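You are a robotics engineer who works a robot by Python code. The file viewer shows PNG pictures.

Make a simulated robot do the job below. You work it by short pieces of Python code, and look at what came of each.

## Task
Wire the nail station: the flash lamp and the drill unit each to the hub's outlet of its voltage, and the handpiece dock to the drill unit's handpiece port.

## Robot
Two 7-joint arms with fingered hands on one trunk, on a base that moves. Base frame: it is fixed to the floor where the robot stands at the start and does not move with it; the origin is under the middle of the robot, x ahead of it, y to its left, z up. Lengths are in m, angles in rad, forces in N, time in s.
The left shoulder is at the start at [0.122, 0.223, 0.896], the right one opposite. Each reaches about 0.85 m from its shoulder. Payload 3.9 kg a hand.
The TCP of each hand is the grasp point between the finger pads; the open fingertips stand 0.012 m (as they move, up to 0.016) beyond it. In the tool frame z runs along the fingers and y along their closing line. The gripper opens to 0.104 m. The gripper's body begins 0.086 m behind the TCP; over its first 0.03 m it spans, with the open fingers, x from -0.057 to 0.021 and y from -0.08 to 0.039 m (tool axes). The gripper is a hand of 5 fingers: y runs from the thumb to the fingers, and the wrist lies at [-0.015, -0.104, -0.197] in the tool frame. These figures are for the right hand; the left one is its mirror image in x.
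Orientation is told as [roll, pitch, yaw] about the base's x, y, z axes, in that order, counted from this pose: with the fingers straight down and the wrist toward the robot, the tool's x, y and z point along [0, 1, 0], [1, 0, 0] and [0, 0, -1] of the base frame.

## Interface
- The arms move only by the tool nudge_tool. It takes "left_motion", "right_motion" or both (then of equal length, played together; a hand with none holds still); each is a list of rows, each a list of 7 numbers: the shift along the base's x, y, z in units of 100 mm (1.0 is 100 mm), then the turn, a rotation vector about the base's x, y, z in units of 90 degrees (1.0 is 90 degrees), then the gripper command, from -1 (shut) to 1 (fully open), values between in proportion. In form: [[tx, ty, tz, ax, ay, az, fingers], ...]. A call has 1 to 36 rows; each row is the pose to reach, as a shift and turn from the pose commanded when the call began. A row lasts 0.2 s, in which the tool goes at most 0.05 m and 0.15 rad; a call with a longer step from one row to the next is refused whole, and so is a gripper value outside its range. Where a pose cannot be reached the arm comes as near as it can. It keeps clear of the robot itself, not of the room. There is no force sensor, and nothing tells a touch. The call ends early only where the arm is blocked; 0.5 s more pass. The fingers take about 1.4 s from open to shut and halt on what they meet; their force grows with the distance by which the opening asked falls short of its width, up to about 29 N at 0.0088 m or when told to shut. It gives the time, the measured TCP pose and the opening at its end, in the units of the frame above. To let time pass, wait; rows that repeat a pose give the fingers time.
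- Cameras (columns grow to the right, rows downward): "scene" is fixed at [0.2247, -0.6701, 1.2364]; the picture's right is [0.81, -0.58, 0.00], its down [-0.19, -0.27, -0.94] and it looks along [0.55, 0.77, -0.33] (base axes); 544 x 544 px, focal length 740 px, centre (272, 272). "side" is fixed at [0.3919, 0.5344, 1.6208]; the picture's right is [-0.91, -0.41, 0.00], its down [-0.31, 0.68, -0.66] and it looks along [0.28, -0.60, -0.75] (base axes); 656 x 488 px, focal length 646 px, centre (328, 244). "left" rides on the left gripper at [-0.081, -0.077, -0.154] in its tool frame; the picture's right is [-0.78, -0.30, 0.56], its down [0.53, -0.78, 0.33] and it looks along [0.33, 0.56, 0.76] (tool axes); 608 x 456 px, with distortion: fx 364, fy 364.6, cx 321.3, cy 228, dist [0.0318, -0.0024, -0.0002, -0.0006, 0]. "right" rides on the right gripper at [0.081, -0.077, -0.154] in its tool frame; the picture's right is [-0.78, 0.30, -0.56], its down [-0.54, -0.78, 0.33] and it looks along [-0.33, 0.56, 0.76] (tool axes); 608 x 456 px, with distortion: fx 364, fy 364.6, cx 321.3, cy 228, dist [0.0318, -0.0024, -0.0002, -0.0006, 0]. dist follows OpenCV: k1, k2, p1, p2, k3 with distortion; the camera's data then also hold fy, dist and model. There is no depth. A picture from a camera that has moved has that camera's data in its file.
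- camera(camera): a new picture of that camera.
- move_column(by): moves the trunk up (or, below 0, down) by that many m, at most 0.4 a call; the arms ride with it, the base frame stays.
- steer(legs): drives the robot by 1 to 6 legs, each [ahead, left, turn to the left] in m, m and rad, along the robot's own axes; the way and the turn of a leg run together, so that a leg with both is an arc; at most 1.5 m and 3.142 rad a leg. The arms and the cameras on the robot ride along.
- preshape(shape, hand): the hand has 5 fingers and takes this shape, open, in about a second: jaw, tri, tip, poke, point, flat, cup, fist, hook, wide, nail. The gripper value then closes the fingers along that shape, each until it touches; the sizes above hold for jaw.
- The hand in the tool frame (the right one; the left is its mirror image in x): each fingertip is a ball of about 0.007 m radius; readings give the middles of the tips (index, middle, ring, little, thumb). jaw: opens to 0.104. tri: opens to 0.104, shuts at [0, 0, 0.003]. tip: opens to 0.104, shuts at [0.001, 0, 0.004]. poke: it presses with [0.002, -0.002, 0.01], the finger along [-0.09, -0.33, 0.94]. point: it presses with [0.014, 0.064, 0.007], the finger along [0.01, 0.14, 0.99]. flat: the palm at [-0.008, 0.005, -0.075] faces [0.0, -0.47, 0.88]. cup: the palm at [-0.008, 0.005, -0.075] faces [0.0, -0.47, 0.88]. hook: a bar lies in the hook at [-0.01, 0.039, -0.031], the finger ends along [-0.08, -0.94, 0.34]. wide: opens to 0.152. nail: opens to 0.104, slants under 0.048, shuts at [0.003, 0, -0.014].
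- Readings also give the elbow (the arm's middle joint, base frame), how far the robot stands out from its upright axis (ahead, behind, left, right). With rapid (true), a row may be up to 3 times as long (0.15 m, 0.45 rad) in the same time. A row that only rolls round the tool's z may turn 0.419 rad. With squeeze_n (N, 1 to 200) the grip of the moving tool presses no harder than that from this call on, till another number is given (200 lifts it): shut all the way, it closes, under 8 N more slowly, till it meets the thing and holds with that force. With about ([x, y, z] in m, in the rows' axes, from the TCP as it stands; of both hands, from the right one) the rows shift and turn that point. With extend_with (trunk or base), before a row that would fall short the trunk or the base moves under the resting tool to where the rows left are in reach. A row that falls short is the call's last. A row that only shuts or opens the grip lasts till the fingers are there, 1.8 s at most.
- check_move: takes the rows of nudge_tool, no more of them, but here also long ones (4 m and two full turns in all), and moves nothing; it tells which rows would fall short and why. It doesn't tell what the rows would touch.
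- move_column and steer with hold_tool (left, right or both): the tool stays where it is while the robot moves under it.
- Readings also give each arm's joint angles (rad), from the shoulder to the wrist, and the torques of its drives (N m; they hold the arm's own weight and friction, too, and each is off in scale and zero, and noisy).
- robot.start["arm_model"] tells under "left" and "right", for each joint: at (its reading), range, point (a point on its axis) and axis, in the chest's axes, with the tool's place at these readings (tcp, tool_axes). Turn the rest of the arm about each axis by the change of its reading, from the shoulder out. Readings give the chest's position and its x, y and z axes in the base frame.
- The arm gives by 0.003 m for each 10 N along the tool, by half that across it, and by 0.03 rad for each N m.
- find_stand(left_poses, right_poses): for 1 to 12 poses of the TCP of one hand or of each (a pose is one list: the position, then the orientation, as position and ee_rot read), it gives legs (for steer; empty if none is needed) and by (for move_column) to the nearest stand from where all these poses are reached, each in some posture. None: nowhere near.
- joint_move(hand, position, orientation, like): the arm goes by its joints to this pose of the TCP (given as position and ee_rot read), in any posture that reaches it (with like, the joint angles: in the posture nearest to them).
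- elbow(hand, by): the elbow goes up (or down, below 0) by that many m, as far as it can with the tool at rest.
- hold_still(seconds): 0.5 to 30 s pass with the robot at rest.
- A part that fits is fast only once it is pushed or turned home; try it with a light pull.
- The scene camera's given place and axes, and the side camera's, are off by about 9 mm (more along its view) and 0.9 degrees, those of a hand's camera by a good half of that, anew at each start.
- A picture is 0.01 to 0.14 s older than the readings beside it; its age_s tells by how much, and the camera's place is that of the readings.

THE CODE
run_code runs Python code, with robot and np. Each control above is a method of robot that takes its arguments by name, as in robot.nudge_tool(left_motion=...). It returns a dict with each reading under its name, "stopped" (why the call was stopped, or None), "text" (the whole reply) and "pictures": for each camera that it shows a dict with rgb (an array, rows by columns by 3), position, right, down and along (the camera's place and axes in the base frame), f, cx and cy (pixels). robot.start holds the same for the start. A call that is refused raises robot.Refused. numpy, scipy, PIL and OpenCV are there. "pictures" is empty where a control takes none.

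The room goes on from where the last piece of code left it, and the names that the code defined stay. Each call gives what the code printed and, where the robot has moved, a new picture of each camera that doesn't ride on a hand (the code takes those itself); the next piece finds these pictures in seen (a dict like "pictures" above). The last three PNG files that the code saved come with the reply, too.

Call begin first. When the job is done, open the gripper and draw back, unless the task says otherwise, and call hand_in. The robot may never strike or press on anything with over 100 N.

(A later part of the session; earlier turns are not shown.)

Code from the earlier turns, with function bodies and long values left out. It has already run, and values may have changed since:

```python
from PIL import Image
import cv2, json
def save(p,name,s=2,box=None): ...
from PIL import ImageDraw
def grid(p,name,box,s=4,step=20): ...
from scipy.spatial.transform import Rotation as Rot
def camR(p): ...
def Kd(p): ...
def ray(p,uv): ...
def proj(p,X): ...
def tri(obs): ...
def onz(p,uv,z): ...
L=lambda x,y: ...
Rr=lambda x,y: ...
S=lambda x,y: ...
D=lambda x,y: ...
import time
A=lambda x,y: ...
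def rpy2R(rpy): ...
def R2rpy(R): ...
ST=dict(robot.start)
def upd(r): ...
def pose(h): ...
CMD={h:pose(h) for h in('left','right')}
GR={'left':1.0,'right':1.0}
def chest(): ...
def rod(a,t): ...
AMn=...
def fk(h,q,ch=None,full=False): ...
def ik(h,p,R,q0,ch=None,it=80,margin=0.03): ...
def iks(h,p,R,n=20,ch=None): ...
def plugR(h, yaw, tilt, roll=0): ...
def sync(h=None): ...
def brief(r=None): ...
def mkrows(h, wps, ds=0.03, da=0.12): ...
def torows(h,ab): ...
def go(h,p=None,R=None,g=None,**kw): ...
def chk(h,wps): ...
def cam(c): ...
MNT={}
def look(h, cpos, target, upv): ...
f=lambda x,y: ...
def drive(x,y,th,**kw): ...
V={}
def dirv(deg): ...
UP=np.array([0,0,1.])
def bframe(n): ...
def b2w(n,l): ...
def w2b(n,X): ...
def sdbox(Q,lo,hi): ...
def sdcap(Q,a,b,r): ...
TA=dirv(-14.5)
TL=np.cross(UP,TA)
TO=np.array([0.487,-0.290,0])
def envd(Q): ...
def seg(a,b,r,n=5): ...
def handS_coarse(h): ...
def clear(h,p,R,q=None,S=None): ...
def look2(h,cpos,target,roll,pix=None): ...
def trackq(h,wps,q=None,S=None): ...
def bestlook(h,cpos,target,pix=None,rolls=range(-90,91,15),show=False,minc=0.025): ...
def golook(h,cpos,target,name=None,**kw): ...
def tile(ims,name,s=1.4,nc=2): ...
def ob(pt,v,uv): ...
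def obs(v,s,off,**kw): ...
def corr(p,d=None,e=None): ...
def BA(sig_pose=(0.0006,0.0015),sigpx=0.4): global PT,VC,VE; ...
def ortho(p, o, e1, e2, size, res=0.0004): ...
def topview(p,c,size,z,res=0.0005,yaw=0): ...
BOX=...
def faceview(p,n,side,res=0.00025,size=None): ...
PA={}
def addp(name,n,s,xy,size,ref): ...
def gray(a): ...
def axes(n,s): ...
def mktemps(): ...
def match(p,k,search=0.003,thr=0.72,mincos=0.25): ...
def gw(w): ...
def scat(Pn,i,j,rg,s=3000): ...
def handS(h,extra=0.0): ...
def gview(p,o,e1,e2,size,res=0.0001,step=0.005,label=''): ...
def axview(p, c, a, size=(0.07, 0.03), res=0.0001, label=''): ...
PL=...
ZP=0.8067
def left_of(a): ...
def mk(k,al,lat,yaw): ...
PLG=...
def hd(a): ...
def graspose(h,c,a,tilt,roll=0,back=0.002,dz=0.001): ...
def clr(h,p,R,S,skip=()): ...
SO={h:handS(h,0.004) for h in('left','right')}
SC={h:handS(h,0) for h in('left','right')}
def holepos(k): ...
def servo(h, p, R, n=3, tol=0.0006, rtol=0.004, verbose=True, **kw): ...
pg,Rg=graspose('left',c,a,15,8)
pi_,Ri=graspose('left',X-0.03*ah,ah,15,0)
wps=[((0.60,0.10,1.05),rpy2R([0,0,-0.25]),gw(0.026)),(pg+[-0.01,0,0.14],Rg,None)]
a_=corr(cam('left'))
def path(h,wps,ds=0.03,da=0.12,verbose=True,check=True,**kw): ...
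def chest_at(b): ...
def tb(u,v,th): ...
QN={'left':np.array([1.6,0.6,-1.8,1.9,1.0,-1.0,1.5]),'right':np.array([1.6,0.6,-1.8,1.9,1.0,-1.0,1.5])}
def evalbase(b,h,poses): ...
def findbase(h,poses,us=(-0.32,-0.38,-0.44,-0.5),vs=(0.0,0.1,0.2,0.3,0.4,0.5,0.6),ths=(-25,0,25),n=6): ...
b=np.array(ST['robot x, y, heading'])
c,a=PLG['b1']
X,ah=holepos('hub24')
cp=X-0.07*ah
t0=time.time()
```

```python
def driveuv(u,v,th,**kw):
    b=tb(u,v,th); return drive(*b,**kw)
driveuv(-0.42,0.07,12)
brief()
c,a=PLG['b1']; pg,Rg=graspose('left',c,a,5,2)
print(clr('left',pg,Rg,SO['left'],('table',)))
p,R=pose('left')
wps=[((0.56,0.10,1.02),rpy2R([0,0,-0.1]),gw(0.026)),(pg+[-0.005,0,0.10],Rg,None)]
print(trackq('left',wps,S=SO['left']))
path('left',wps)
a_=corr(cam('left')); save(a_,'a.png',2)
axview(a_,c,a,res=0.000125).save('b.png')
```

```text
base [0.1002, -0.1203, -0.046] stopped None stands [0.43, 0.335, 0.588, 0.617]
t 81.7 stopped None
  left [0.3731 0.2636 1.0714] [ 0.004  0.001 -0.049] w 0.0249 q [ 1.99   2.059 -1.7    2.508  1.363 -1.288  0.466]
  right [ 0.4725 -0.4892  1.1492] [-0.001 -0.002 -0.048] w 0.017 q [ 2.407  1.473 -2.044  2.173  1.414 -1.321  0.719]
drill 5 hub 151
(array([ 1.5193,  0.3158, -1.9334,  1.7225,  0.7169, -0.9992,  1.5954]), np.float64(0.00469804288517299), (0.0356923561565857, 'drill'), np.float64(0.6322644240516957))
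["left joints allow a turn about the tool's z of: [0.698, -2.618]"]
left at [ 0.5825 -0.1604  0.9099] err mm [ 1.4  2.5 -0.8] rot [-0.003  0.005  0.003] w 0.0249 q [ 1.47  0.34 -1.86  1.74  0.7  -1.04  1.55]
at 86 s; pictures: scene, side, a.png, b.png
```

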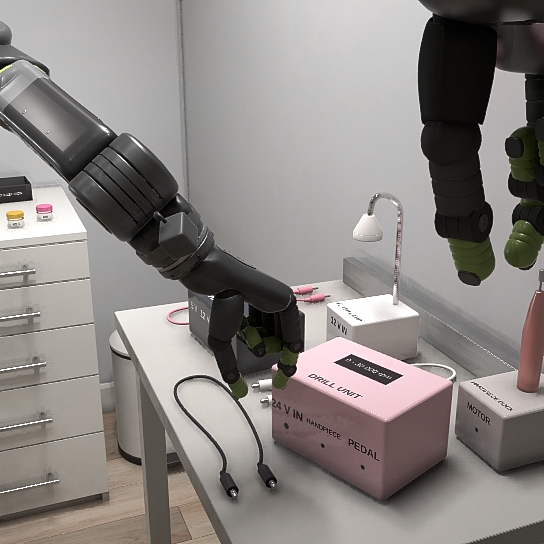

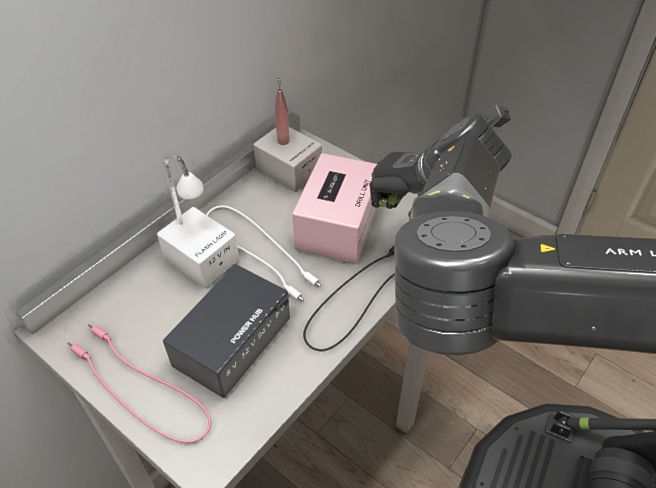

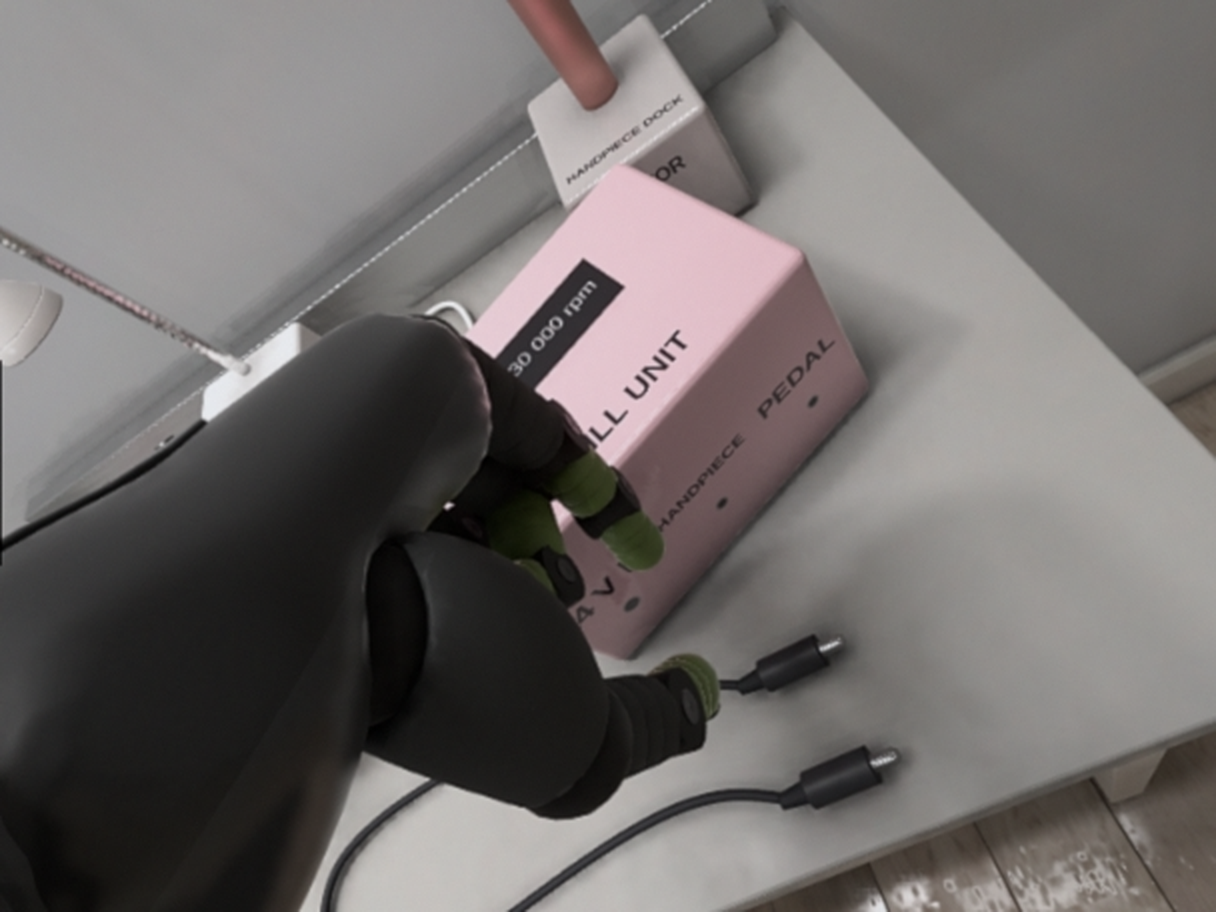

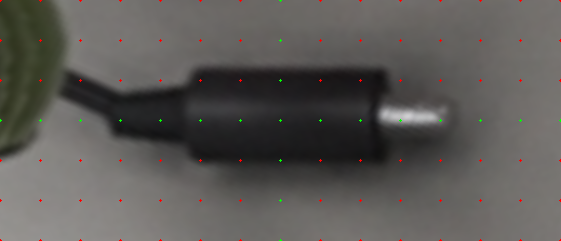

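```python
def plugpts(c,a,pink=False):
    L=0.014 if pink else 0.0095; rp=0.00175 if pink else 0.00275
    return [(-0.022,0.003),(-0.012,0.0038),(-0.012,0.006),(0.012,0.006),(0.012,rp),(0.012+L-rp,rp),(0.012+L-0.3*rp,0.7*rp),(0.012+L,0.0)]
def overlay(p,center,half=0.045,s=None,plugs=(),tips=None,marks=(),size=700):
    uv=proj(p,center); dist=np.linalg.norm(center-p['position']); hp=half*p['f']/dist; s=size/(2*hp)
    M=np.array([[s,0,size/2-s*(uv[0]-0.5)-0.5],[0,s,size/2-s*(uv[1]-0.5)-0.5]])
    rgb=p['rgb']
    im=cv2.warpAffine(rgb,M,(size,size),flags=cv2.INTER_CUBIC)
    hi=np.percentile(im,99.5); im=(255*np.clip(im/hi,0,1)**0.8).astype(np.uint8)
    im=Image.fromarray(im); d=ImageDraw.Draw(im)
    T=lambda X:[tuple(x) for x in np.atleast_2d((proj(p,X)-uv)*s+size/2)]
    for pl in plugs:
        c,a=pl[:2]; pink=len(pl)>2 and pl[2]
        v=c-p['position']; e=np.cross(v,a); e/=np.linalg.norm(e); f_=np.cross(a,e); pr=plugpts(c,a,pink)
        for sg in(1,-1): d.line(T(np.array([c+x*a+sg*r*e for x,r in pr])),fill=(255,255,0))
        t=np.linspace(0,2*np.pi,25)
        d.line(T(c+0.012*a+0.006*(np.cos(t)[:,None]*e+np.sin(t)[:,None]*f_)),fill=(255,160,0))
    if tips is not None:
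        for X in tips:
            (x,y),=T(X); r=0.007*p['f']/np.linalg.norm(X-p['position'])*s; d.ellipse([x-r,y-r,x+r,y+r],outline=(0,255,255))
    for X in marks:
        (x,y),=T(X); d.line([(x-6,y),(x+6,y)],fill=(255,0,0)); d.line([(x,y-6),(x,y+6)],fill=(255,0,0))
    d.text((3,3),p['name']+' %.3f mm/px'%(2*half*1000/size),fill=(255,255,0))
    return im
def tipsW(h,idx=(0,4)):
    p,R=pose(h); return p+np.array(ST[h+'_fingertips'])[list(idx)]@R.T
pg,Rg=graspose('left',c,a,5,2,back=0.0,dz=0.0015)
go('left',pg+[0,0,0.02],Rg,ds=0.02); servo('left',pg+[0,0,0.02],Rg)
a_=corr(cam('left')); s_=corr(cam('scene'))
tile([overlay(q,c+[0,0,0.01],plugs=[(c,a)],tips=tipsW('left')) for q in(a_,s_)],'a.png',1)
```

```text
["left joints allow a turn about the tool's z of: [0.873, -2.094]"]
left at [ 0.5853 -0.1627  0.832 ] err mm [-0.3  2.1  0.8] rot [-0.003  0.005  0.003] w 0.0249 q [ 1.32  0.29 -1.93  1.58  0.54 -0.94  1.6 ]
["left joints allow a turn about the tool's z of: [0.873, -2.094]"]
["left joints allow a turn about the tool's z of: [2.269, -2.094]"]
["left joints allow a turn about the tool's z of: [2.269, -2.094]"]
servo left left over mm [-0.2 -0.8 -1.7] [-0.004 -0.001  0.004] cmd off [-0.6 -1.1 -0.9]
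at 90 s; pictures: scene, side, a.png
```

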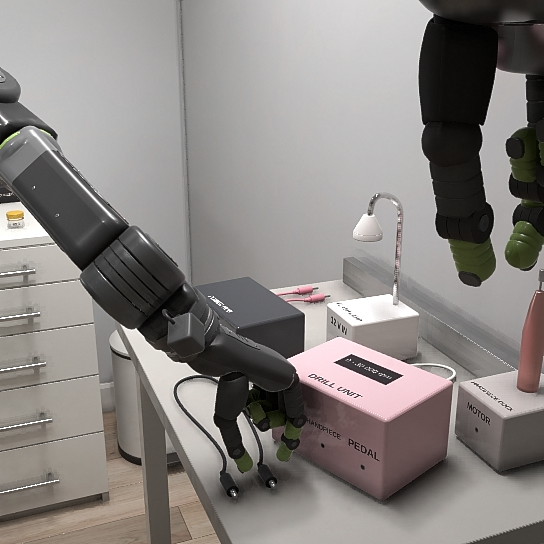

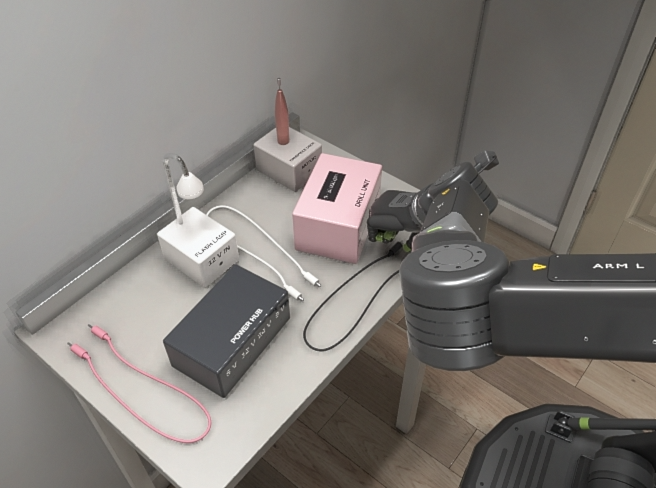

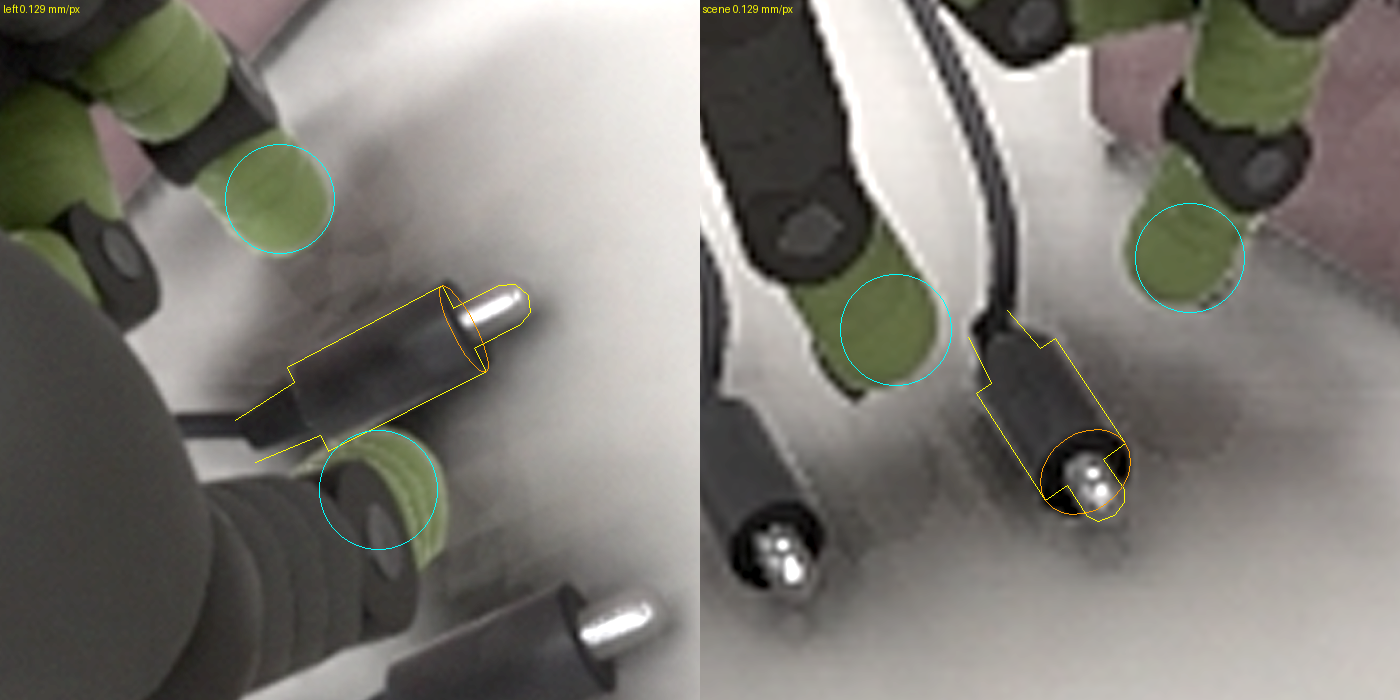

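```python
_src_ok=True
import builtins
def path(h,wps,ds=0.03,da=0.12,verbose=True,check=True,**kw):
    ab=mkrows(h,wps,ds,da)
    for i in range(0,len(ab),36):
        ch=ab[i:i+36]; rows=torows(h,ch)
        if check and len(ch)>1:
            t=robot.check_move(**{h+'_motion':rows})['text']
            if 'every row is in reach' not in t: raise RuntimeError('not in reach: '+t[:700])
        r=upd(robot.nudge_tool(**{h+'_motion':rows},**kw))
        CMD[h]=(ch[-1][0],ch[-1][1]); GR[h]=ch[-1][2]
        pm,Rm=pose(h); ep=pm-CMD[h][0]; er=Rot.from_matrix(Rm@CMD[h][1].T).as_rotvec()
        odd=[l for l in r['text'].split('\n') if (':' not in l[:32] or 'reach' in l or 'block' in l) and 'joints allow' not in l]
        if r['stopped'] or 'out of reach' in r['text'] or np.linalg.norm(ep)>0.012:
            sync(h); raise RuntimeError('move fell short: %s %s %s %s'%(r['stopped'],ep,er,odd))
        if odd: print(odd)
    if verbose: print(h,'at',pm,'err mm',np.round(ep*1000,1),'rot',np.round(er,3),'w',ST[h+'_grip_width'],'q',np.round(ST[h+'_joint angles'],2))
    return True
def rel(h,d,**kw): return go(h,CMD[h][0]+np.array(d,float),**kw)
def grip(h,g,n=3,**kw): return path(h,[(None,None,g)]*n,check=False,**kw)
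go('left',pg+[-0.0003,-0.001,-0.0005],Rg,ds=0.005); print('target',pg, 'tips',tipsW('left'))
grip('left',-1,squeeze_n=15); print(ST['left_fingertips'],tipsW('left'))
a_=corr(cam('left')); s_=corr(cam('scene'))
tile([overlay(q,c+[0,0,0.01],plugs=[(c,a)],tips=tipsW('left')) for q in(a_,s_)],'a.png',1)
```

```text
left at [ 0.5853 -0.1649  0.813 ] err mm [0.  0.9 2.3] rot [0.001 0.006 0.002] w 0.025 q [ 1.28  0.27 -1.93  1.54  0.52 -0.92  1.6 ]
target [ 0.5856 -0.1648  0.8112] tips [[ 0.6029 -0.1702  0.8096]
 [ 0.5651 -0.1601  0.8092]]
left at [ 0.5842 -0.165   0.812 ] err mm [-1.1  0.8  1.3] rot [-0.     0.002  0.001] w 0.006 q [ 1.29  0.27 -1.94  1.54  0.51 -0.91  1.62]
[[-0.0012, 0.008, 0.0033], [0.0094, -0.0036, -0.0553], [0.025, -0.0067, -0.0629], [0.036, -0.0069, -0.0679], [-0.0003, -0.0134, 0.0036]] [[ 0.5916 -0.1685  0.8091]
 [ 0.5712 -0.1622  0.808 ]]
at 93 s; pictures: scene, side, a.png
```

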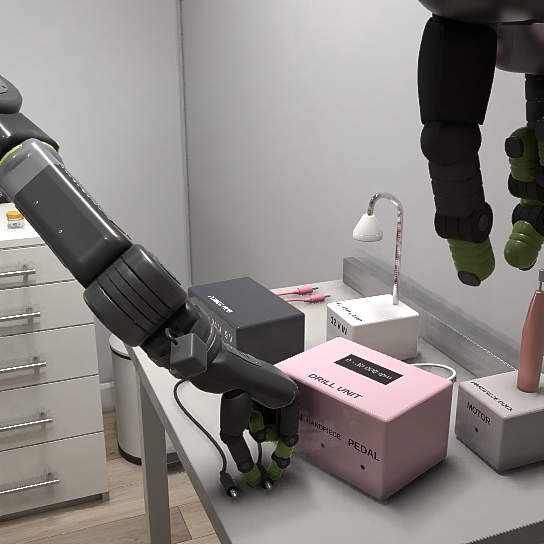

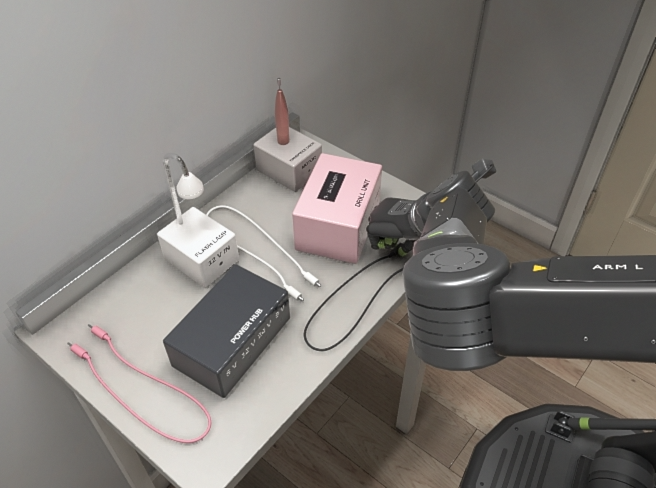

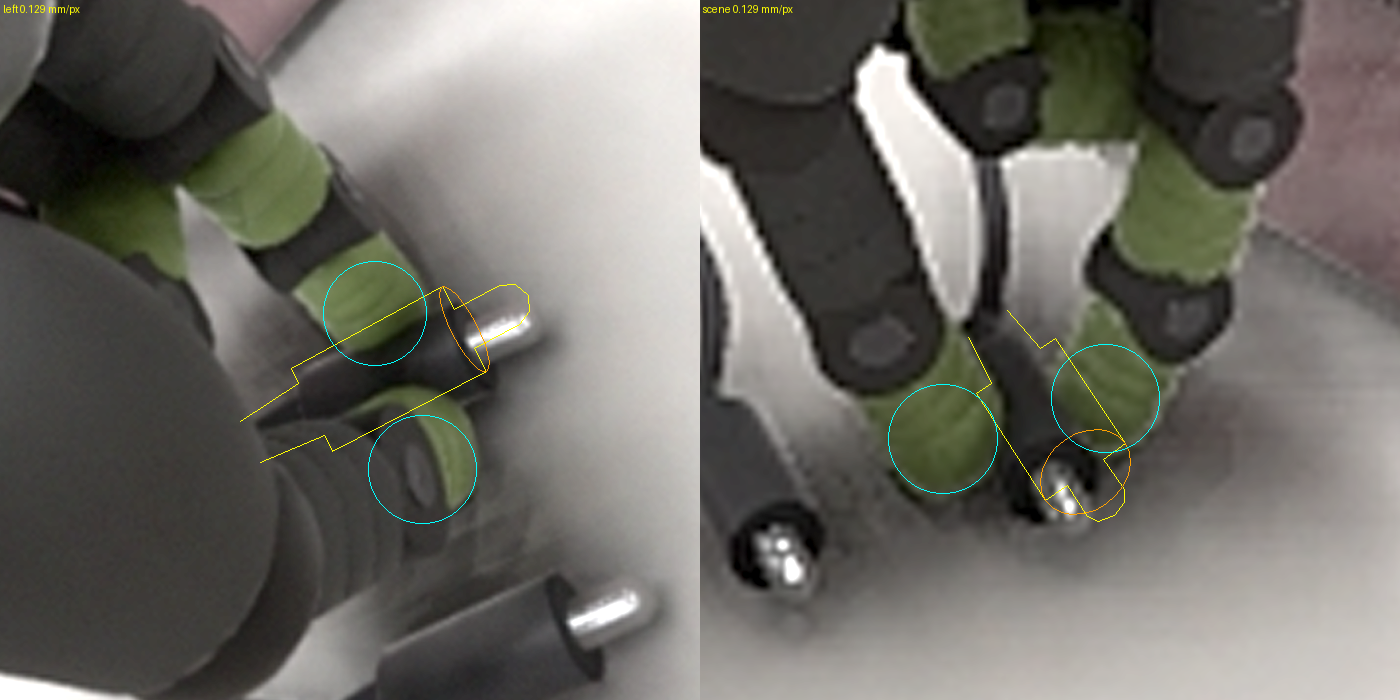

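```python
rel('left',[-0.003,0,0.03],ds=0.006); print(ST['left_fingertips'])
a_=corr(cam('left')); s_=corr(cam('scene'))
def inhand_nom(h,tilt,back=0.0):
    t=np.array(ST[h+'_fingertips']); m=(t[0]+t[4])/2; sx=1 if h=='right' else -1
    al=np.array([sx*np.cos(np.radians(tilt)),0,np.sin(np.radians(tilt))]); return m+back*al,al
def toW(h,cl,al): p,R=pose(h); return p+R@cl,R@al
cl,al=inhand_nom('left',5); cw,aw=toW('left',cl,al)
tile([overlay(q,cw,plugs=[(cw,aw)],tips=tipsW('left')) for q in(a_,s_)],'a.png',1)
```

```text
left at [ 0.583  -0.1652  0.8394] err mm [ 0.7  0.6 -1.3] rot [0.001 0.005 0.001] w 0.0056 q [ 1.34  0.3  -1.92  1.61  0.56 -0.96  1.6 ]
[[-0.0012, 0.008, 0.0033], [0.0086, -0.002, -0.0572], [0.0257, -0.0054, -0.065], [0.0367, -0.006, -0.0699], [0.0009, -0.0119, 0.0028]]
at 95 s; pictures: scene, side, a.png
```

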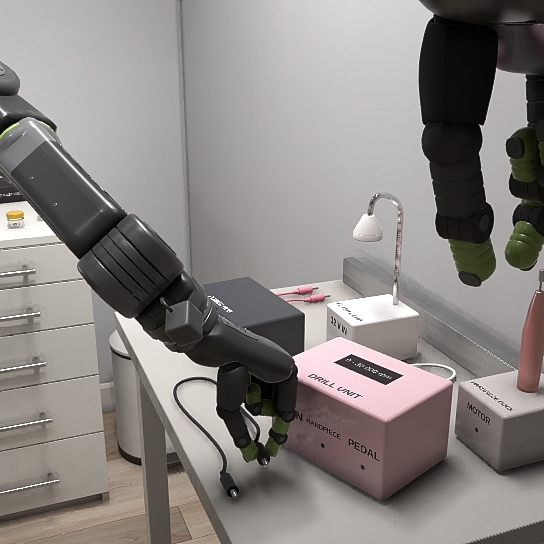

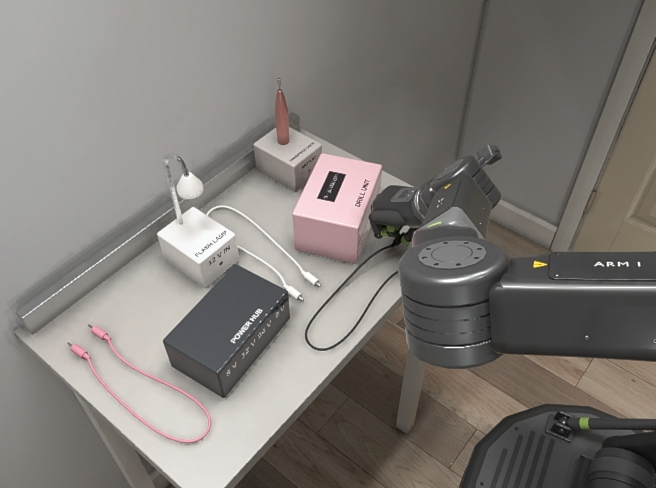

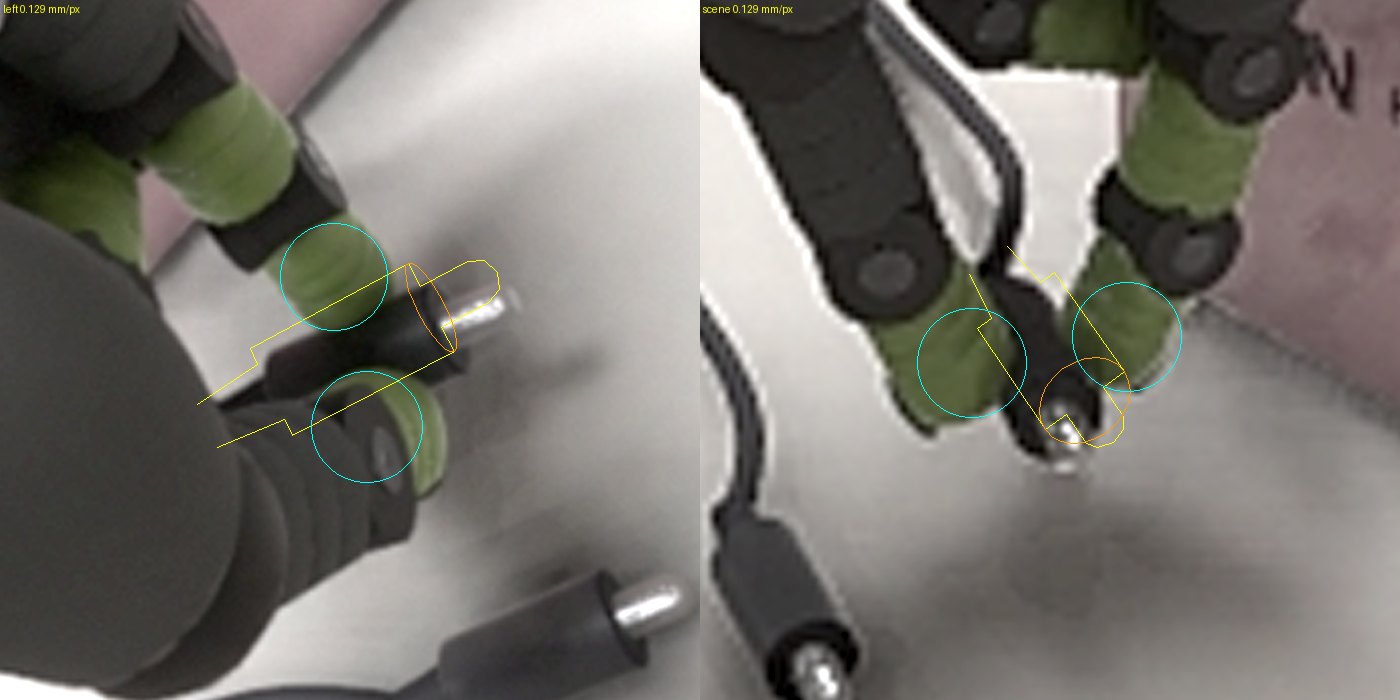

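```python
cq=np.array([0.596,-0.128,ZP]); aq=dirv(-50)
pq,Rq=graspose('left',cq,aq,5,0,back=0.0,dz=0.0015)
print(clr('left',pq,Rq,SO['left'],('table',)), clr('left',*graspose('left',cq,dirv(-58),30),SO['left'],('table',)))
wps=[(pq+[-0.01,-0.01,0.03],Rq,None),(pq+[0,0,0.012],Rq,None)]
print(trackq('left',wps,S=SC['left']))
path('left',wps,ds=0.02,da=0.1)
go('left',pq,Rq,ds=0.004)
grip('left',gw(0.026))
rel('left',[-0.004,0.004,0.04],ds=0.01)
a_=corr(cam('left')); s_=corr(cam('scene'))
tile([gview(q,cq,dirv(-90),dirv(180),(0.09,0.09),0.000125) for q in(a_,s_)],'a.png',1)
```

```text
drill 2 hub 135 drill 10 hub 122
(array([ 1.1915,  0.1159, -1.752 ,  1.3715,  0.6341, -1.5709,  2.1986]), np.float64(4.792599914558654e-06), (0.00424464326767591, 'drill'), np.float64(0.4362423191067679))
left at [ 0.596  -0.1266  0.8231] err mm [ 0.2  1.2 -0.1] rot [-0.001  0.003  0.002] w 0.0052 q [ 1.19  0.13 -1.75  1.39  0.63 -1.57  2.21]
left at [ 0.5962 -0.1248  0.8126] err mm [0.4 3.  1.4] rot [-0.001  0.     0.002] w 0.0052 q [ 1.18  0.12 -1.76  1.36  0.62 -1.55  2.21]
left at [ 0.5965 -0.1258  0.8113] err mm [0.7 2.  0.1] rot [-0.001  0.003  0.002] w 0.0239 q [ 1.17  0.12 -1.76  1.35  0.62 -1.55  2.21]
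left at [ 0.5914 -0.1219  0.851 ] err mm [-0.4  1.9 -0.2] rot [-0.002  0.002  0.002] w 0.024 q [ 1.23  0.16 -1.73  1.47  0.66 -1.63  2.21]
at 103 s; pictures: scene, side, a.png
```

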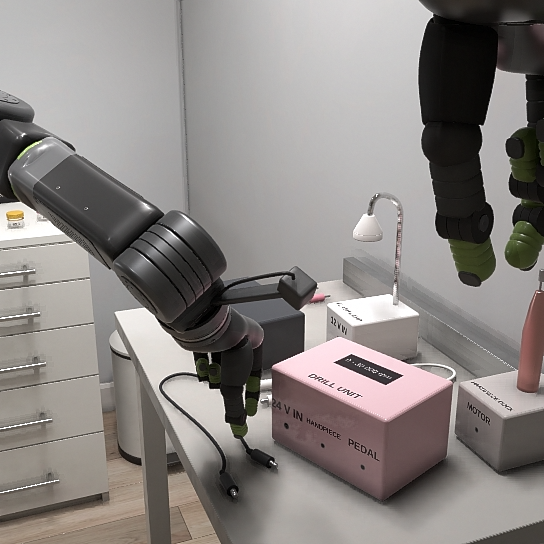

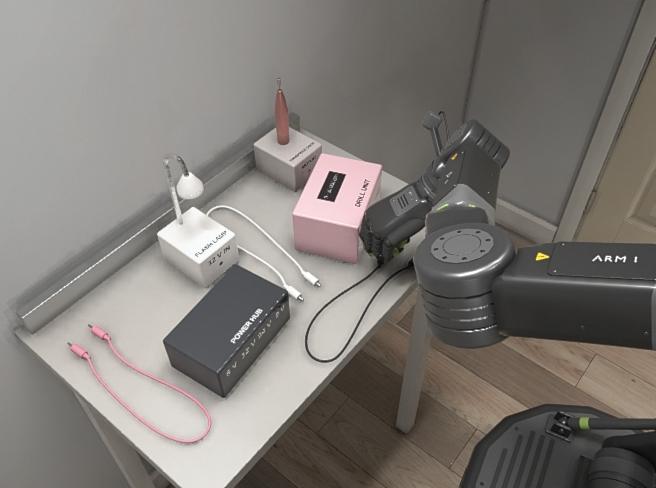

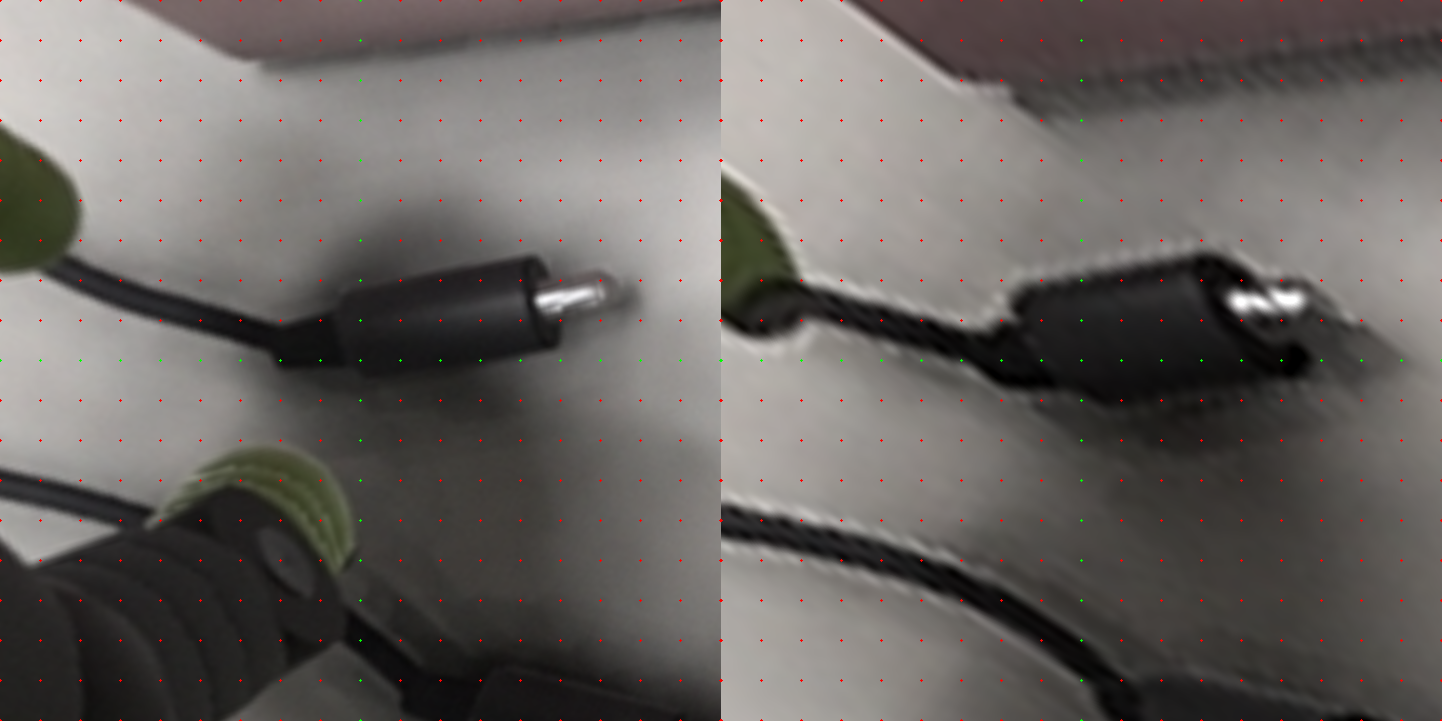

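```python
def gv2w(o,x,y,size=0.09,res=0.000125):
    n=int(round(size/res))//2; return np.array(o)+(x-n)*res*dirv(-90)+(y-n)*res*dirv(180)
f1=gv2w(cq,541,303); r1=gv2w(cq,350,338); c=(f1+r1)/2; a=(f1-r1)/np.linalg.norm(f1-r1); print(c,hd(a))
for yo in(0,10,20):
    print(yo,[(t,clr('left',*graspose('left',c,dirv(hd(a)+yo),t,0),SO['left'],('table',)),clr('left',*graspose('left',c,dirv(hd(a)+yo),t,0),SC['left'],('table',))) for t in(10,20,30,35)])
```

```text
[ 0.6009 -0.1387  0.8067] -79.61597931237982
0 [(10, 'drill -8 hub 120', 'drill -5 hub 120'), (20, 'drill -8 hub 112', 'drill -5 hub 112'), (30, 'drill -7 hub 105', 'drill -5 hub 105'), (35, 'drill -7 hub 103', 'drill -5 hub 103')]
10 [(10, 'drill -6 hub 126', 'drill -4 hub 126'), (20, 'drill -5 hub 120', 'drill -2 hub 120'), (30, 'drill -3 hub 115', 'drill -1 hub 115'), (35, 'drill -1 hub 113', 'drill -0 hub 113')]
20 [(10, 'drill -3 hub 132', 'drill -1 hub 132'), (20, 'drill -1 hub 128', 'drill 1 hub 128'), (30, 'drill 3 hub 124', 'drill 5 hub 124'), (35, 'drill 4 hub 123', 'drill 7 hub 123')]
at 103 s; pictures: none, as the robot has not moved
```

```python
for roll in(5,8,11):
    print(roll,[(yo,clr('left',*graspose('left',c,dirv(hd(a)+yo),30,roll),SO['left'],('table','hub'))[:9]) for yo in(5,10,15)])
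X,ah=holepos('d24')
pg,Rg=graspose('left',c,dirv(hd(a)+10),30,8,back=0.002,dz=0.002)
for roll in(0,-15,-30):
    pi_,Ri=graspose('left',X-0.03*ah,ah,30,roll)
    print(roll,trackq('left',[(pg+[0,0,0.03],Rg,None),(pg,Rg,None),(pg+[-0.01,0,0.03],Rg,None),(pi_,Ri,None)],S=SC['left']))
res=findbase('left',[(pg,Rg),graspose('left',X-0.03*ah,ah,30,-20)],vs=(-0.2,-0.1,0,0.1),us=(-0.33,-0.38,-0.44))
```

```text
5 [(5, 'drill -2 '), (10, 'drill -0 '), (15, 'drill 2 l')]
8 [(5, 'drill -0 '), (10, 'drill 2 l'), (15, 'drill 4 d')]
11 [(5, 'drill 2 d'), (10, 'drill 4 d'), (15, 'drill 6 d')]
0 (array([ 0.944 , -0.1803, -1.4052,  0.9571,  0.2789, -1.9504,  2.972 ]), np.float64(0.00014036136114932012), (-0.003050997997444792, 'table'), np.float64(0.029999999999999805))
-15 (array([ 0.8153, -0.0409, -1.1884,  1.2335,  0.1706, -1.8799,  2.972 ]), np.float64(1.4694875100649892e-05), (-0.003050997997444792, 'table'), np.float64(0.029999999999999805))
-30 (array([ 0.6902,  0.065 , -1.028 ,  1.4335,  0.1581, -1.7403,  2.972 ]), np.float64(8.509023230385793e-05), (-0.003050997997444792, 'table'), np.float64(0.029999999999999805))
0.41 (-0.44, -0.2, 25) [ 0.97  0.23 -1.18  1.08  0.41 -1.4   2.6 ]
0.3 (-0.38, -0.2, 25) [ 0.91  0.42 -1.22  1.4   0.43 -1.49  2.7 ]
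0.26 (-0.44, -0.1, 25) [ 0.95  0.09 -1.23  1.13  0.35 -1.53  2.74]
0.21 (-0.33, -0.2, 25) [ 0.86  0.55 -1.26  1.62  0.43 -1.54  2.79]
0.17 (-0.38, -0.1, 25) [ 0.87  0.24 -1.25  1.44  0.34 -1.65  2.83]
0.16 (-0.44, 0, 25) [ 0.92 -0.12 -1.26  1.05  0.28 -1.61  2.84]
at 103 s; pictures: none, as the robot has not moved
```

```python
go('right',(0.36,-0.50,1.05),rpy2R([0,0,-0.5]))
go('right',(0.25,-0.56,1.0),rpy2R([0,0,-1.6]))
a1=corr(cam('right'))
R=rod(dirv(-60),-0.0)@rpy2R([0,0,-2.1])
try:
    go('right',(0.15,-0.58,1.0),rpy2R([-0.0,0.45,-2.0]))
except Exception as e: print(e)
a2=corr(cam('right'))
tile([a1,a2],'a.png')
tile([topview(q,(-0.1,-0.5),(1.8,1.8),0.0,0.0025) for q in(a1,a2)],'b.png',1)
```

```text
Traceback (most recent call last):
  File "code32", line 2, in <module>
    go('right',(0.36,-0.50,1.05),rpy2R([0,0,-0.5]))
    ~~^^^^^^^^^^^^^^^^^^^^^^^^^^^^^^^^^^^^^^^^^^^^^
  File "code7", line 29, in go
    def go(h,p=None,R=None,g=None,**kw): return path(h,[(p,R,g)],**kw)
                                                ~~~~^^^^^^^^^^^^^^^^^^
  File "code27", line 10, in path
    if 'every row is in reach' not in t: raise RuntimeError('not in reach: '+t[:700])
                                         ^^^^^^^^^^^^^^^^^^^^^^^^^^^^^^^^^^^^^^^^^^^^
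RuntimeError: not in reach: right hand would fall short: row 5, 6 (row 5: joint 4 at its end (1 is at the shoulder); short by 0.018 m and 0.052 rad; the last pose is in reach with the trunk moved by -0.15 m; with extend_with the robot looks for a place from which the rows are in reach)
right fingertips at the last pose, as now bent (base frame): [[0.373, -0.505, 1.046], [0.354, -0.505, 1.097], [0.342, -0.518, 1.105], [0.336, -0.527, 1.112], [0.347, -0.492, 1.047]]
at 103 s; pictures: scene, side
```

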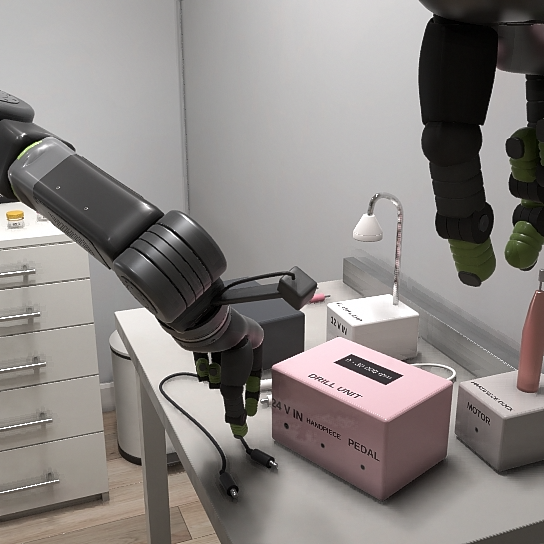

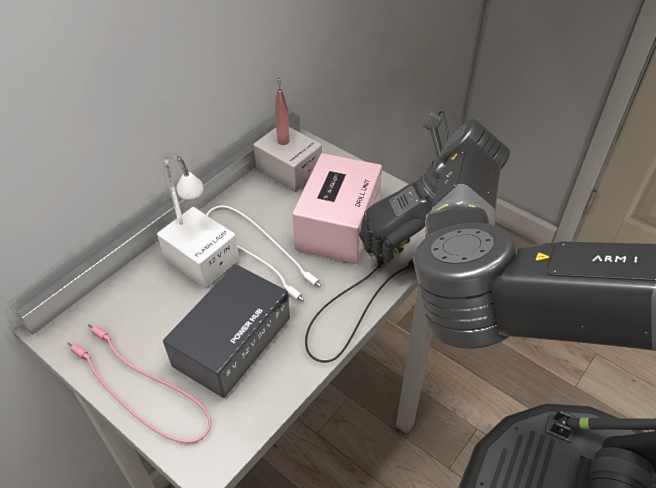

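```python
def jwps(h,qt,n=10):
    q0=np.array(ST[h+'_joint angles']); return [(*fk(h,q0+(np.array(qt)-q0)*s),None) for s in np.linspace(0,1,n+1)[1:]]
def jinfo(h,qt,n=10,S=None):
    q0=np.array(ST[h+'_joint angles'])
    for s in np.linspace(0,1,n+1):
        q=q0+(np.array(qt)-q0)*s; p,R,pt,_=fk(h,q,None,True); print(np.round(p,2),'elbow',np.round(pt[3],2),'cam dir',np.round(R@MNT[h][1][:,2],2),clear(h,p,R,q,S))
qt=[0.4,0.5,-1.3,1.2,1.2,-0.9,1.2]
jinfo('right',qt,6)
```

```text
[ 0.47 -0.49  1.15] elbow [ 0.13 -0.67  1.27] cam dir [ 0.54 -0.36 -0.76] (0.30200108299481376, 'wall')
[ 0.51 -0.49  1.09] elbow [ 0.18 -0.66  1.28] cam dir [ 0.42 -0.37 -0.83] (0.25200515991164507, 'wall')
[ 0.54 -0.46  1.01] elbow [ 0.24 -0.64  1.26] cam dir [ 0.3  -0.34 -0.89] (0.21368166873981329, 'drill')
[ 0.55 -0.41  0.91] elbow [ 0.28 -0.61  1.2 ] cam dir [ 0.15 -0.28 -0.95] (0.11031676405723807, 'table')
[ 0.52 -0.35  0.79] elbow [ 0.3  -0.58  1.12] cam dir [-0.02 -0.17 -0.98] (0.025467930812402912, 'table')
[ 0.44 -0.28  0.68] elbow [ 0.27 -0.54  1.04] cam dir [-0.23 -0.05 -0.97] (-0.002866066174278002, 'table')
[ 0.31 -0.21  0.59] elbow [ 0.21 -0.49  0.96] cam dir [-0.45  0.09 -0.89] (0.03289205362956138, 'table')
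at 103 s; pictures: none, as the robot has not moved
```

```python
rel('left',[-0.03,0,0.10])
driveuv(-0.44,-0.02,25); brief()
pg,Rg=graspose('left',c,dirv(hd(a)+12),30,8,back=0.002,dz=0.002)
pi_,Ri=graspose('left',X-0.03*ah,ah,30,-20)
print(trackq('left',[(pg+[-0.02,0,0.10],Rg,None),(pg+[-0.005,0,0.025],Rg,None),(pg,Rg,None),(pg+[-0.01,0,0.03],Rg,None),(pi_,Ri,None)],S=SC['left']))
path('left',[(pg+[-0.02,0,0.10],Rg,gw(0.024)),(pg+[-0.004,0,0.025],Rg,None)],ds=0.02)
a_=corr(cam('left')); s_=corr(cam('scene'))
tile([overlay(q,c+[0,0,0.01],plugs=[(c,a)],tips=tipsW('left')) for q in(a_,s_)],'a.png',1)
```

```text
left at [ 0.5622 -0.1216  0.9508] err mm [ 0.4  2.2 -0.4] rot [-0.002  0.002  0.002] w 0.024 q [ 1.37  0.2  -1.61  1.72  0.8  -1.86  2.23]
base [0.0591, -0.1957, 0.187] stopped None stands [0.501, 0.335, 0.319, 0.619]
t 106.4 stopped None
  left [ 0.5064 -0.0955  0.9511] [-0.086  0.002  0.932] w 0.024 q [ 1.37   0.202 -1.614  1.717  0.801 -1.862  2.231]
  right [ 0.5069 -0.4734  1.148 ] [ 0.001 -0.003  0.182] w 0.017 q [ 2.419  1.47  -2.054  2.173  1.417 -1.323  0.721]
(array([ 0.9626, -0.0574, -1.3226,  1.0985,  0.3681, -1.6003,  2.869 ]), np.float64(7.291100226964117e-06), (-0.003050997997444792, 'table'), np.float64(0.1330104947502817))
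left at [ 0.5965 -0.1356  0.8361] err mm [ 1.2 -0.  -0.2] rot [-0.003  0.002 -0.003] w 0.0214 q [ 1.13  0.32 -1.76  1.48  0.14 -0.87  2.17]
at 109 s; pictures: scene, side, a.png
```

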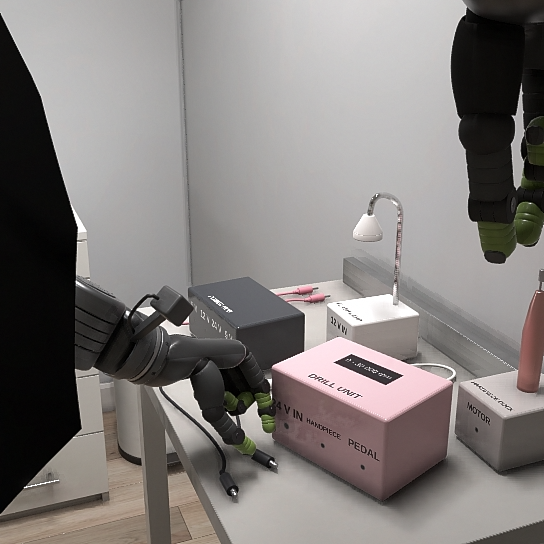

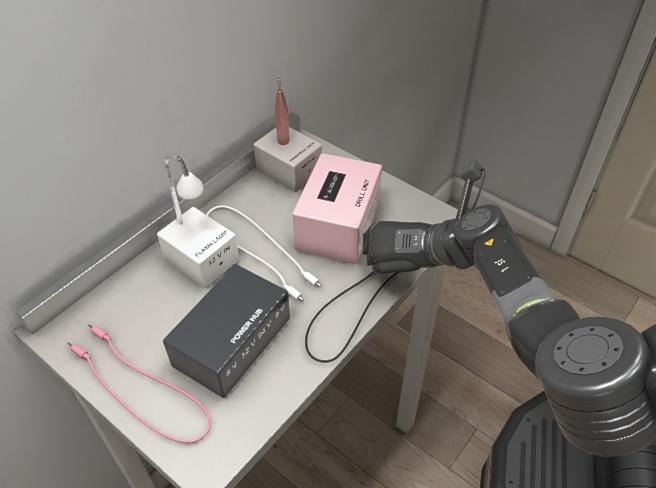

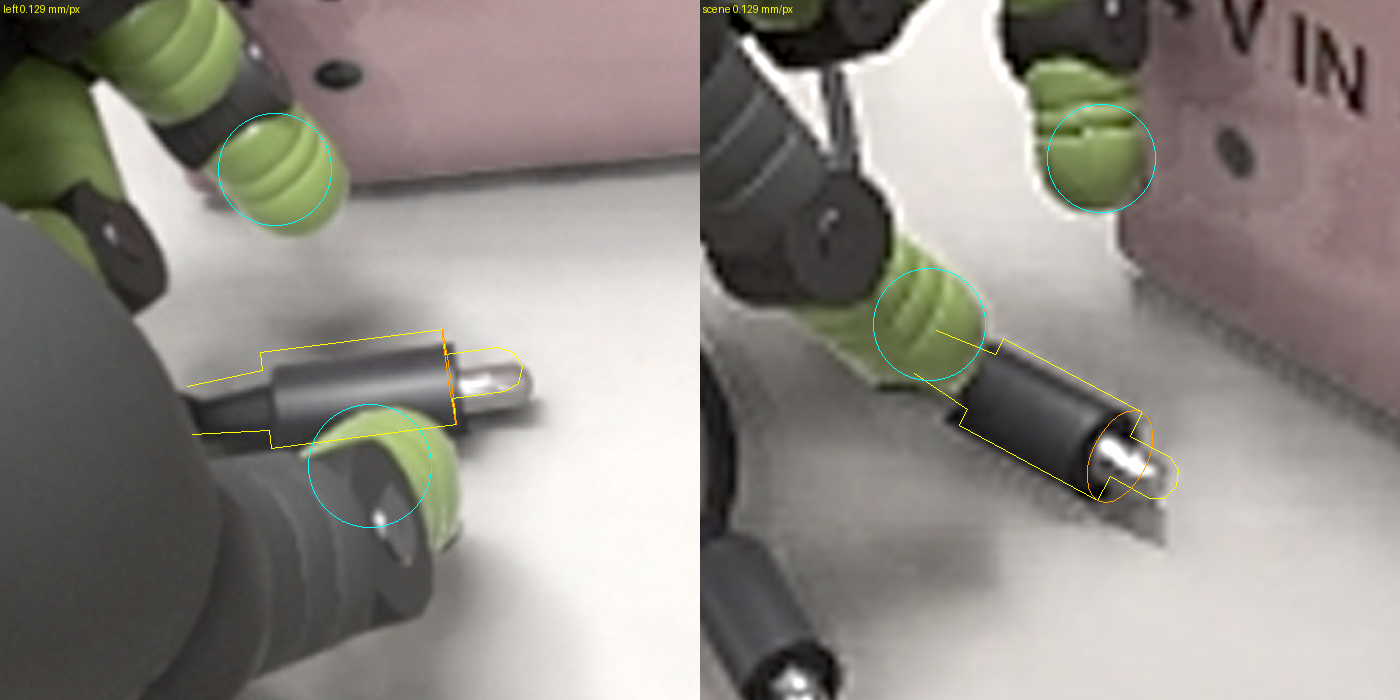

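```python
for k,p in V.items():
    if 'tcp' in p:
        t,R=p['tcp']; h=p['name']; print(k,np.round(R.T@(p['position']-t)*1000,1),np.round(Rot.from_matrix((R.T@camR(p))@MNT[h][1].T).as_rotvec()*1000,1))
print(pose('left')[0],ST['left_ee_rot'])
for i in range(3):
    upd(robot.hold_still(seconds=0.5)); p=cam('left'); t,R=p['tcp']; print(t,ST['left_ee_rot'],p['position'],np.round(R.T@(p['position']-t)*1000,1),ST['left_fingertips'][0])
print(robot.camera(camera='left').keys())
```

```text
l0 [ -80.5  -78.4 -155.3] [-1.7  0.9  0.7]
r0 [  82.1  -78.5 -153. ] [-0.7 -2.5 -0.5]
r1 [  81.8  -79.  -152.8] [ 2.  -1.5 -3.7]
l1 [ -82.9  -77.6 -154.7] [-0.4 -0.7 -2. ]
r2 [  82.9  -77.9 -154.8] [ 0.5 -4.  -1. ]
r3 [  80.7  -78.4 -153.5] [ 1.9 -1.1  0.1]
r4 [  81.   -75.8 -153.7] [ 0. -3. -2.]
r5 [  83.2  -79.1 -154.1] [ 0.9 -1.7 -2.6]
l2 [ -82.3  -77.6 -154.6] [ 0.4 -1.2  1.3]
l3 [ -81.8  -77.7 -153.8] [-1.6 -2.3  2.4]
l4 [ -80.1  -78.5 -153.7] [ 1.7 -1.3  1.6]
rB [  81.8  -77.6 -152.1] [ 1.1 -2.3 -1.9]
[ 0.5965 -0.1356  0.8361] [-0.526, -0.137, 0.388]
[ 0.5958 -0.1354  0.8366] [-0.526, -0.138, 0.389] [ 0.5004 -0.168   0.9977] [ -81.9  -77.5 -153. ] [0.0005, 0.0194, 0.0046]
[ 0.5958 -0.1354  0.8367] [-0.526, -0.138, 0.389] [ 0.5004 -0.1672  0.9973] [ -81.   -77.3 -152.9] [0.0005, 0.0194, 0.0046]
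[ 0.5958 -0.1353  0.8367] [-0.526, -0.138, 0.389] [ 0.5004 -0.1672  0.9972] [ -81.   -77.3 -152.8] [0.0005, 0.0194, 0.0046]
dict_keys(['stopped', 'text', 'taken', 'pictures'])
at 110 s; pictures: scene, side
```

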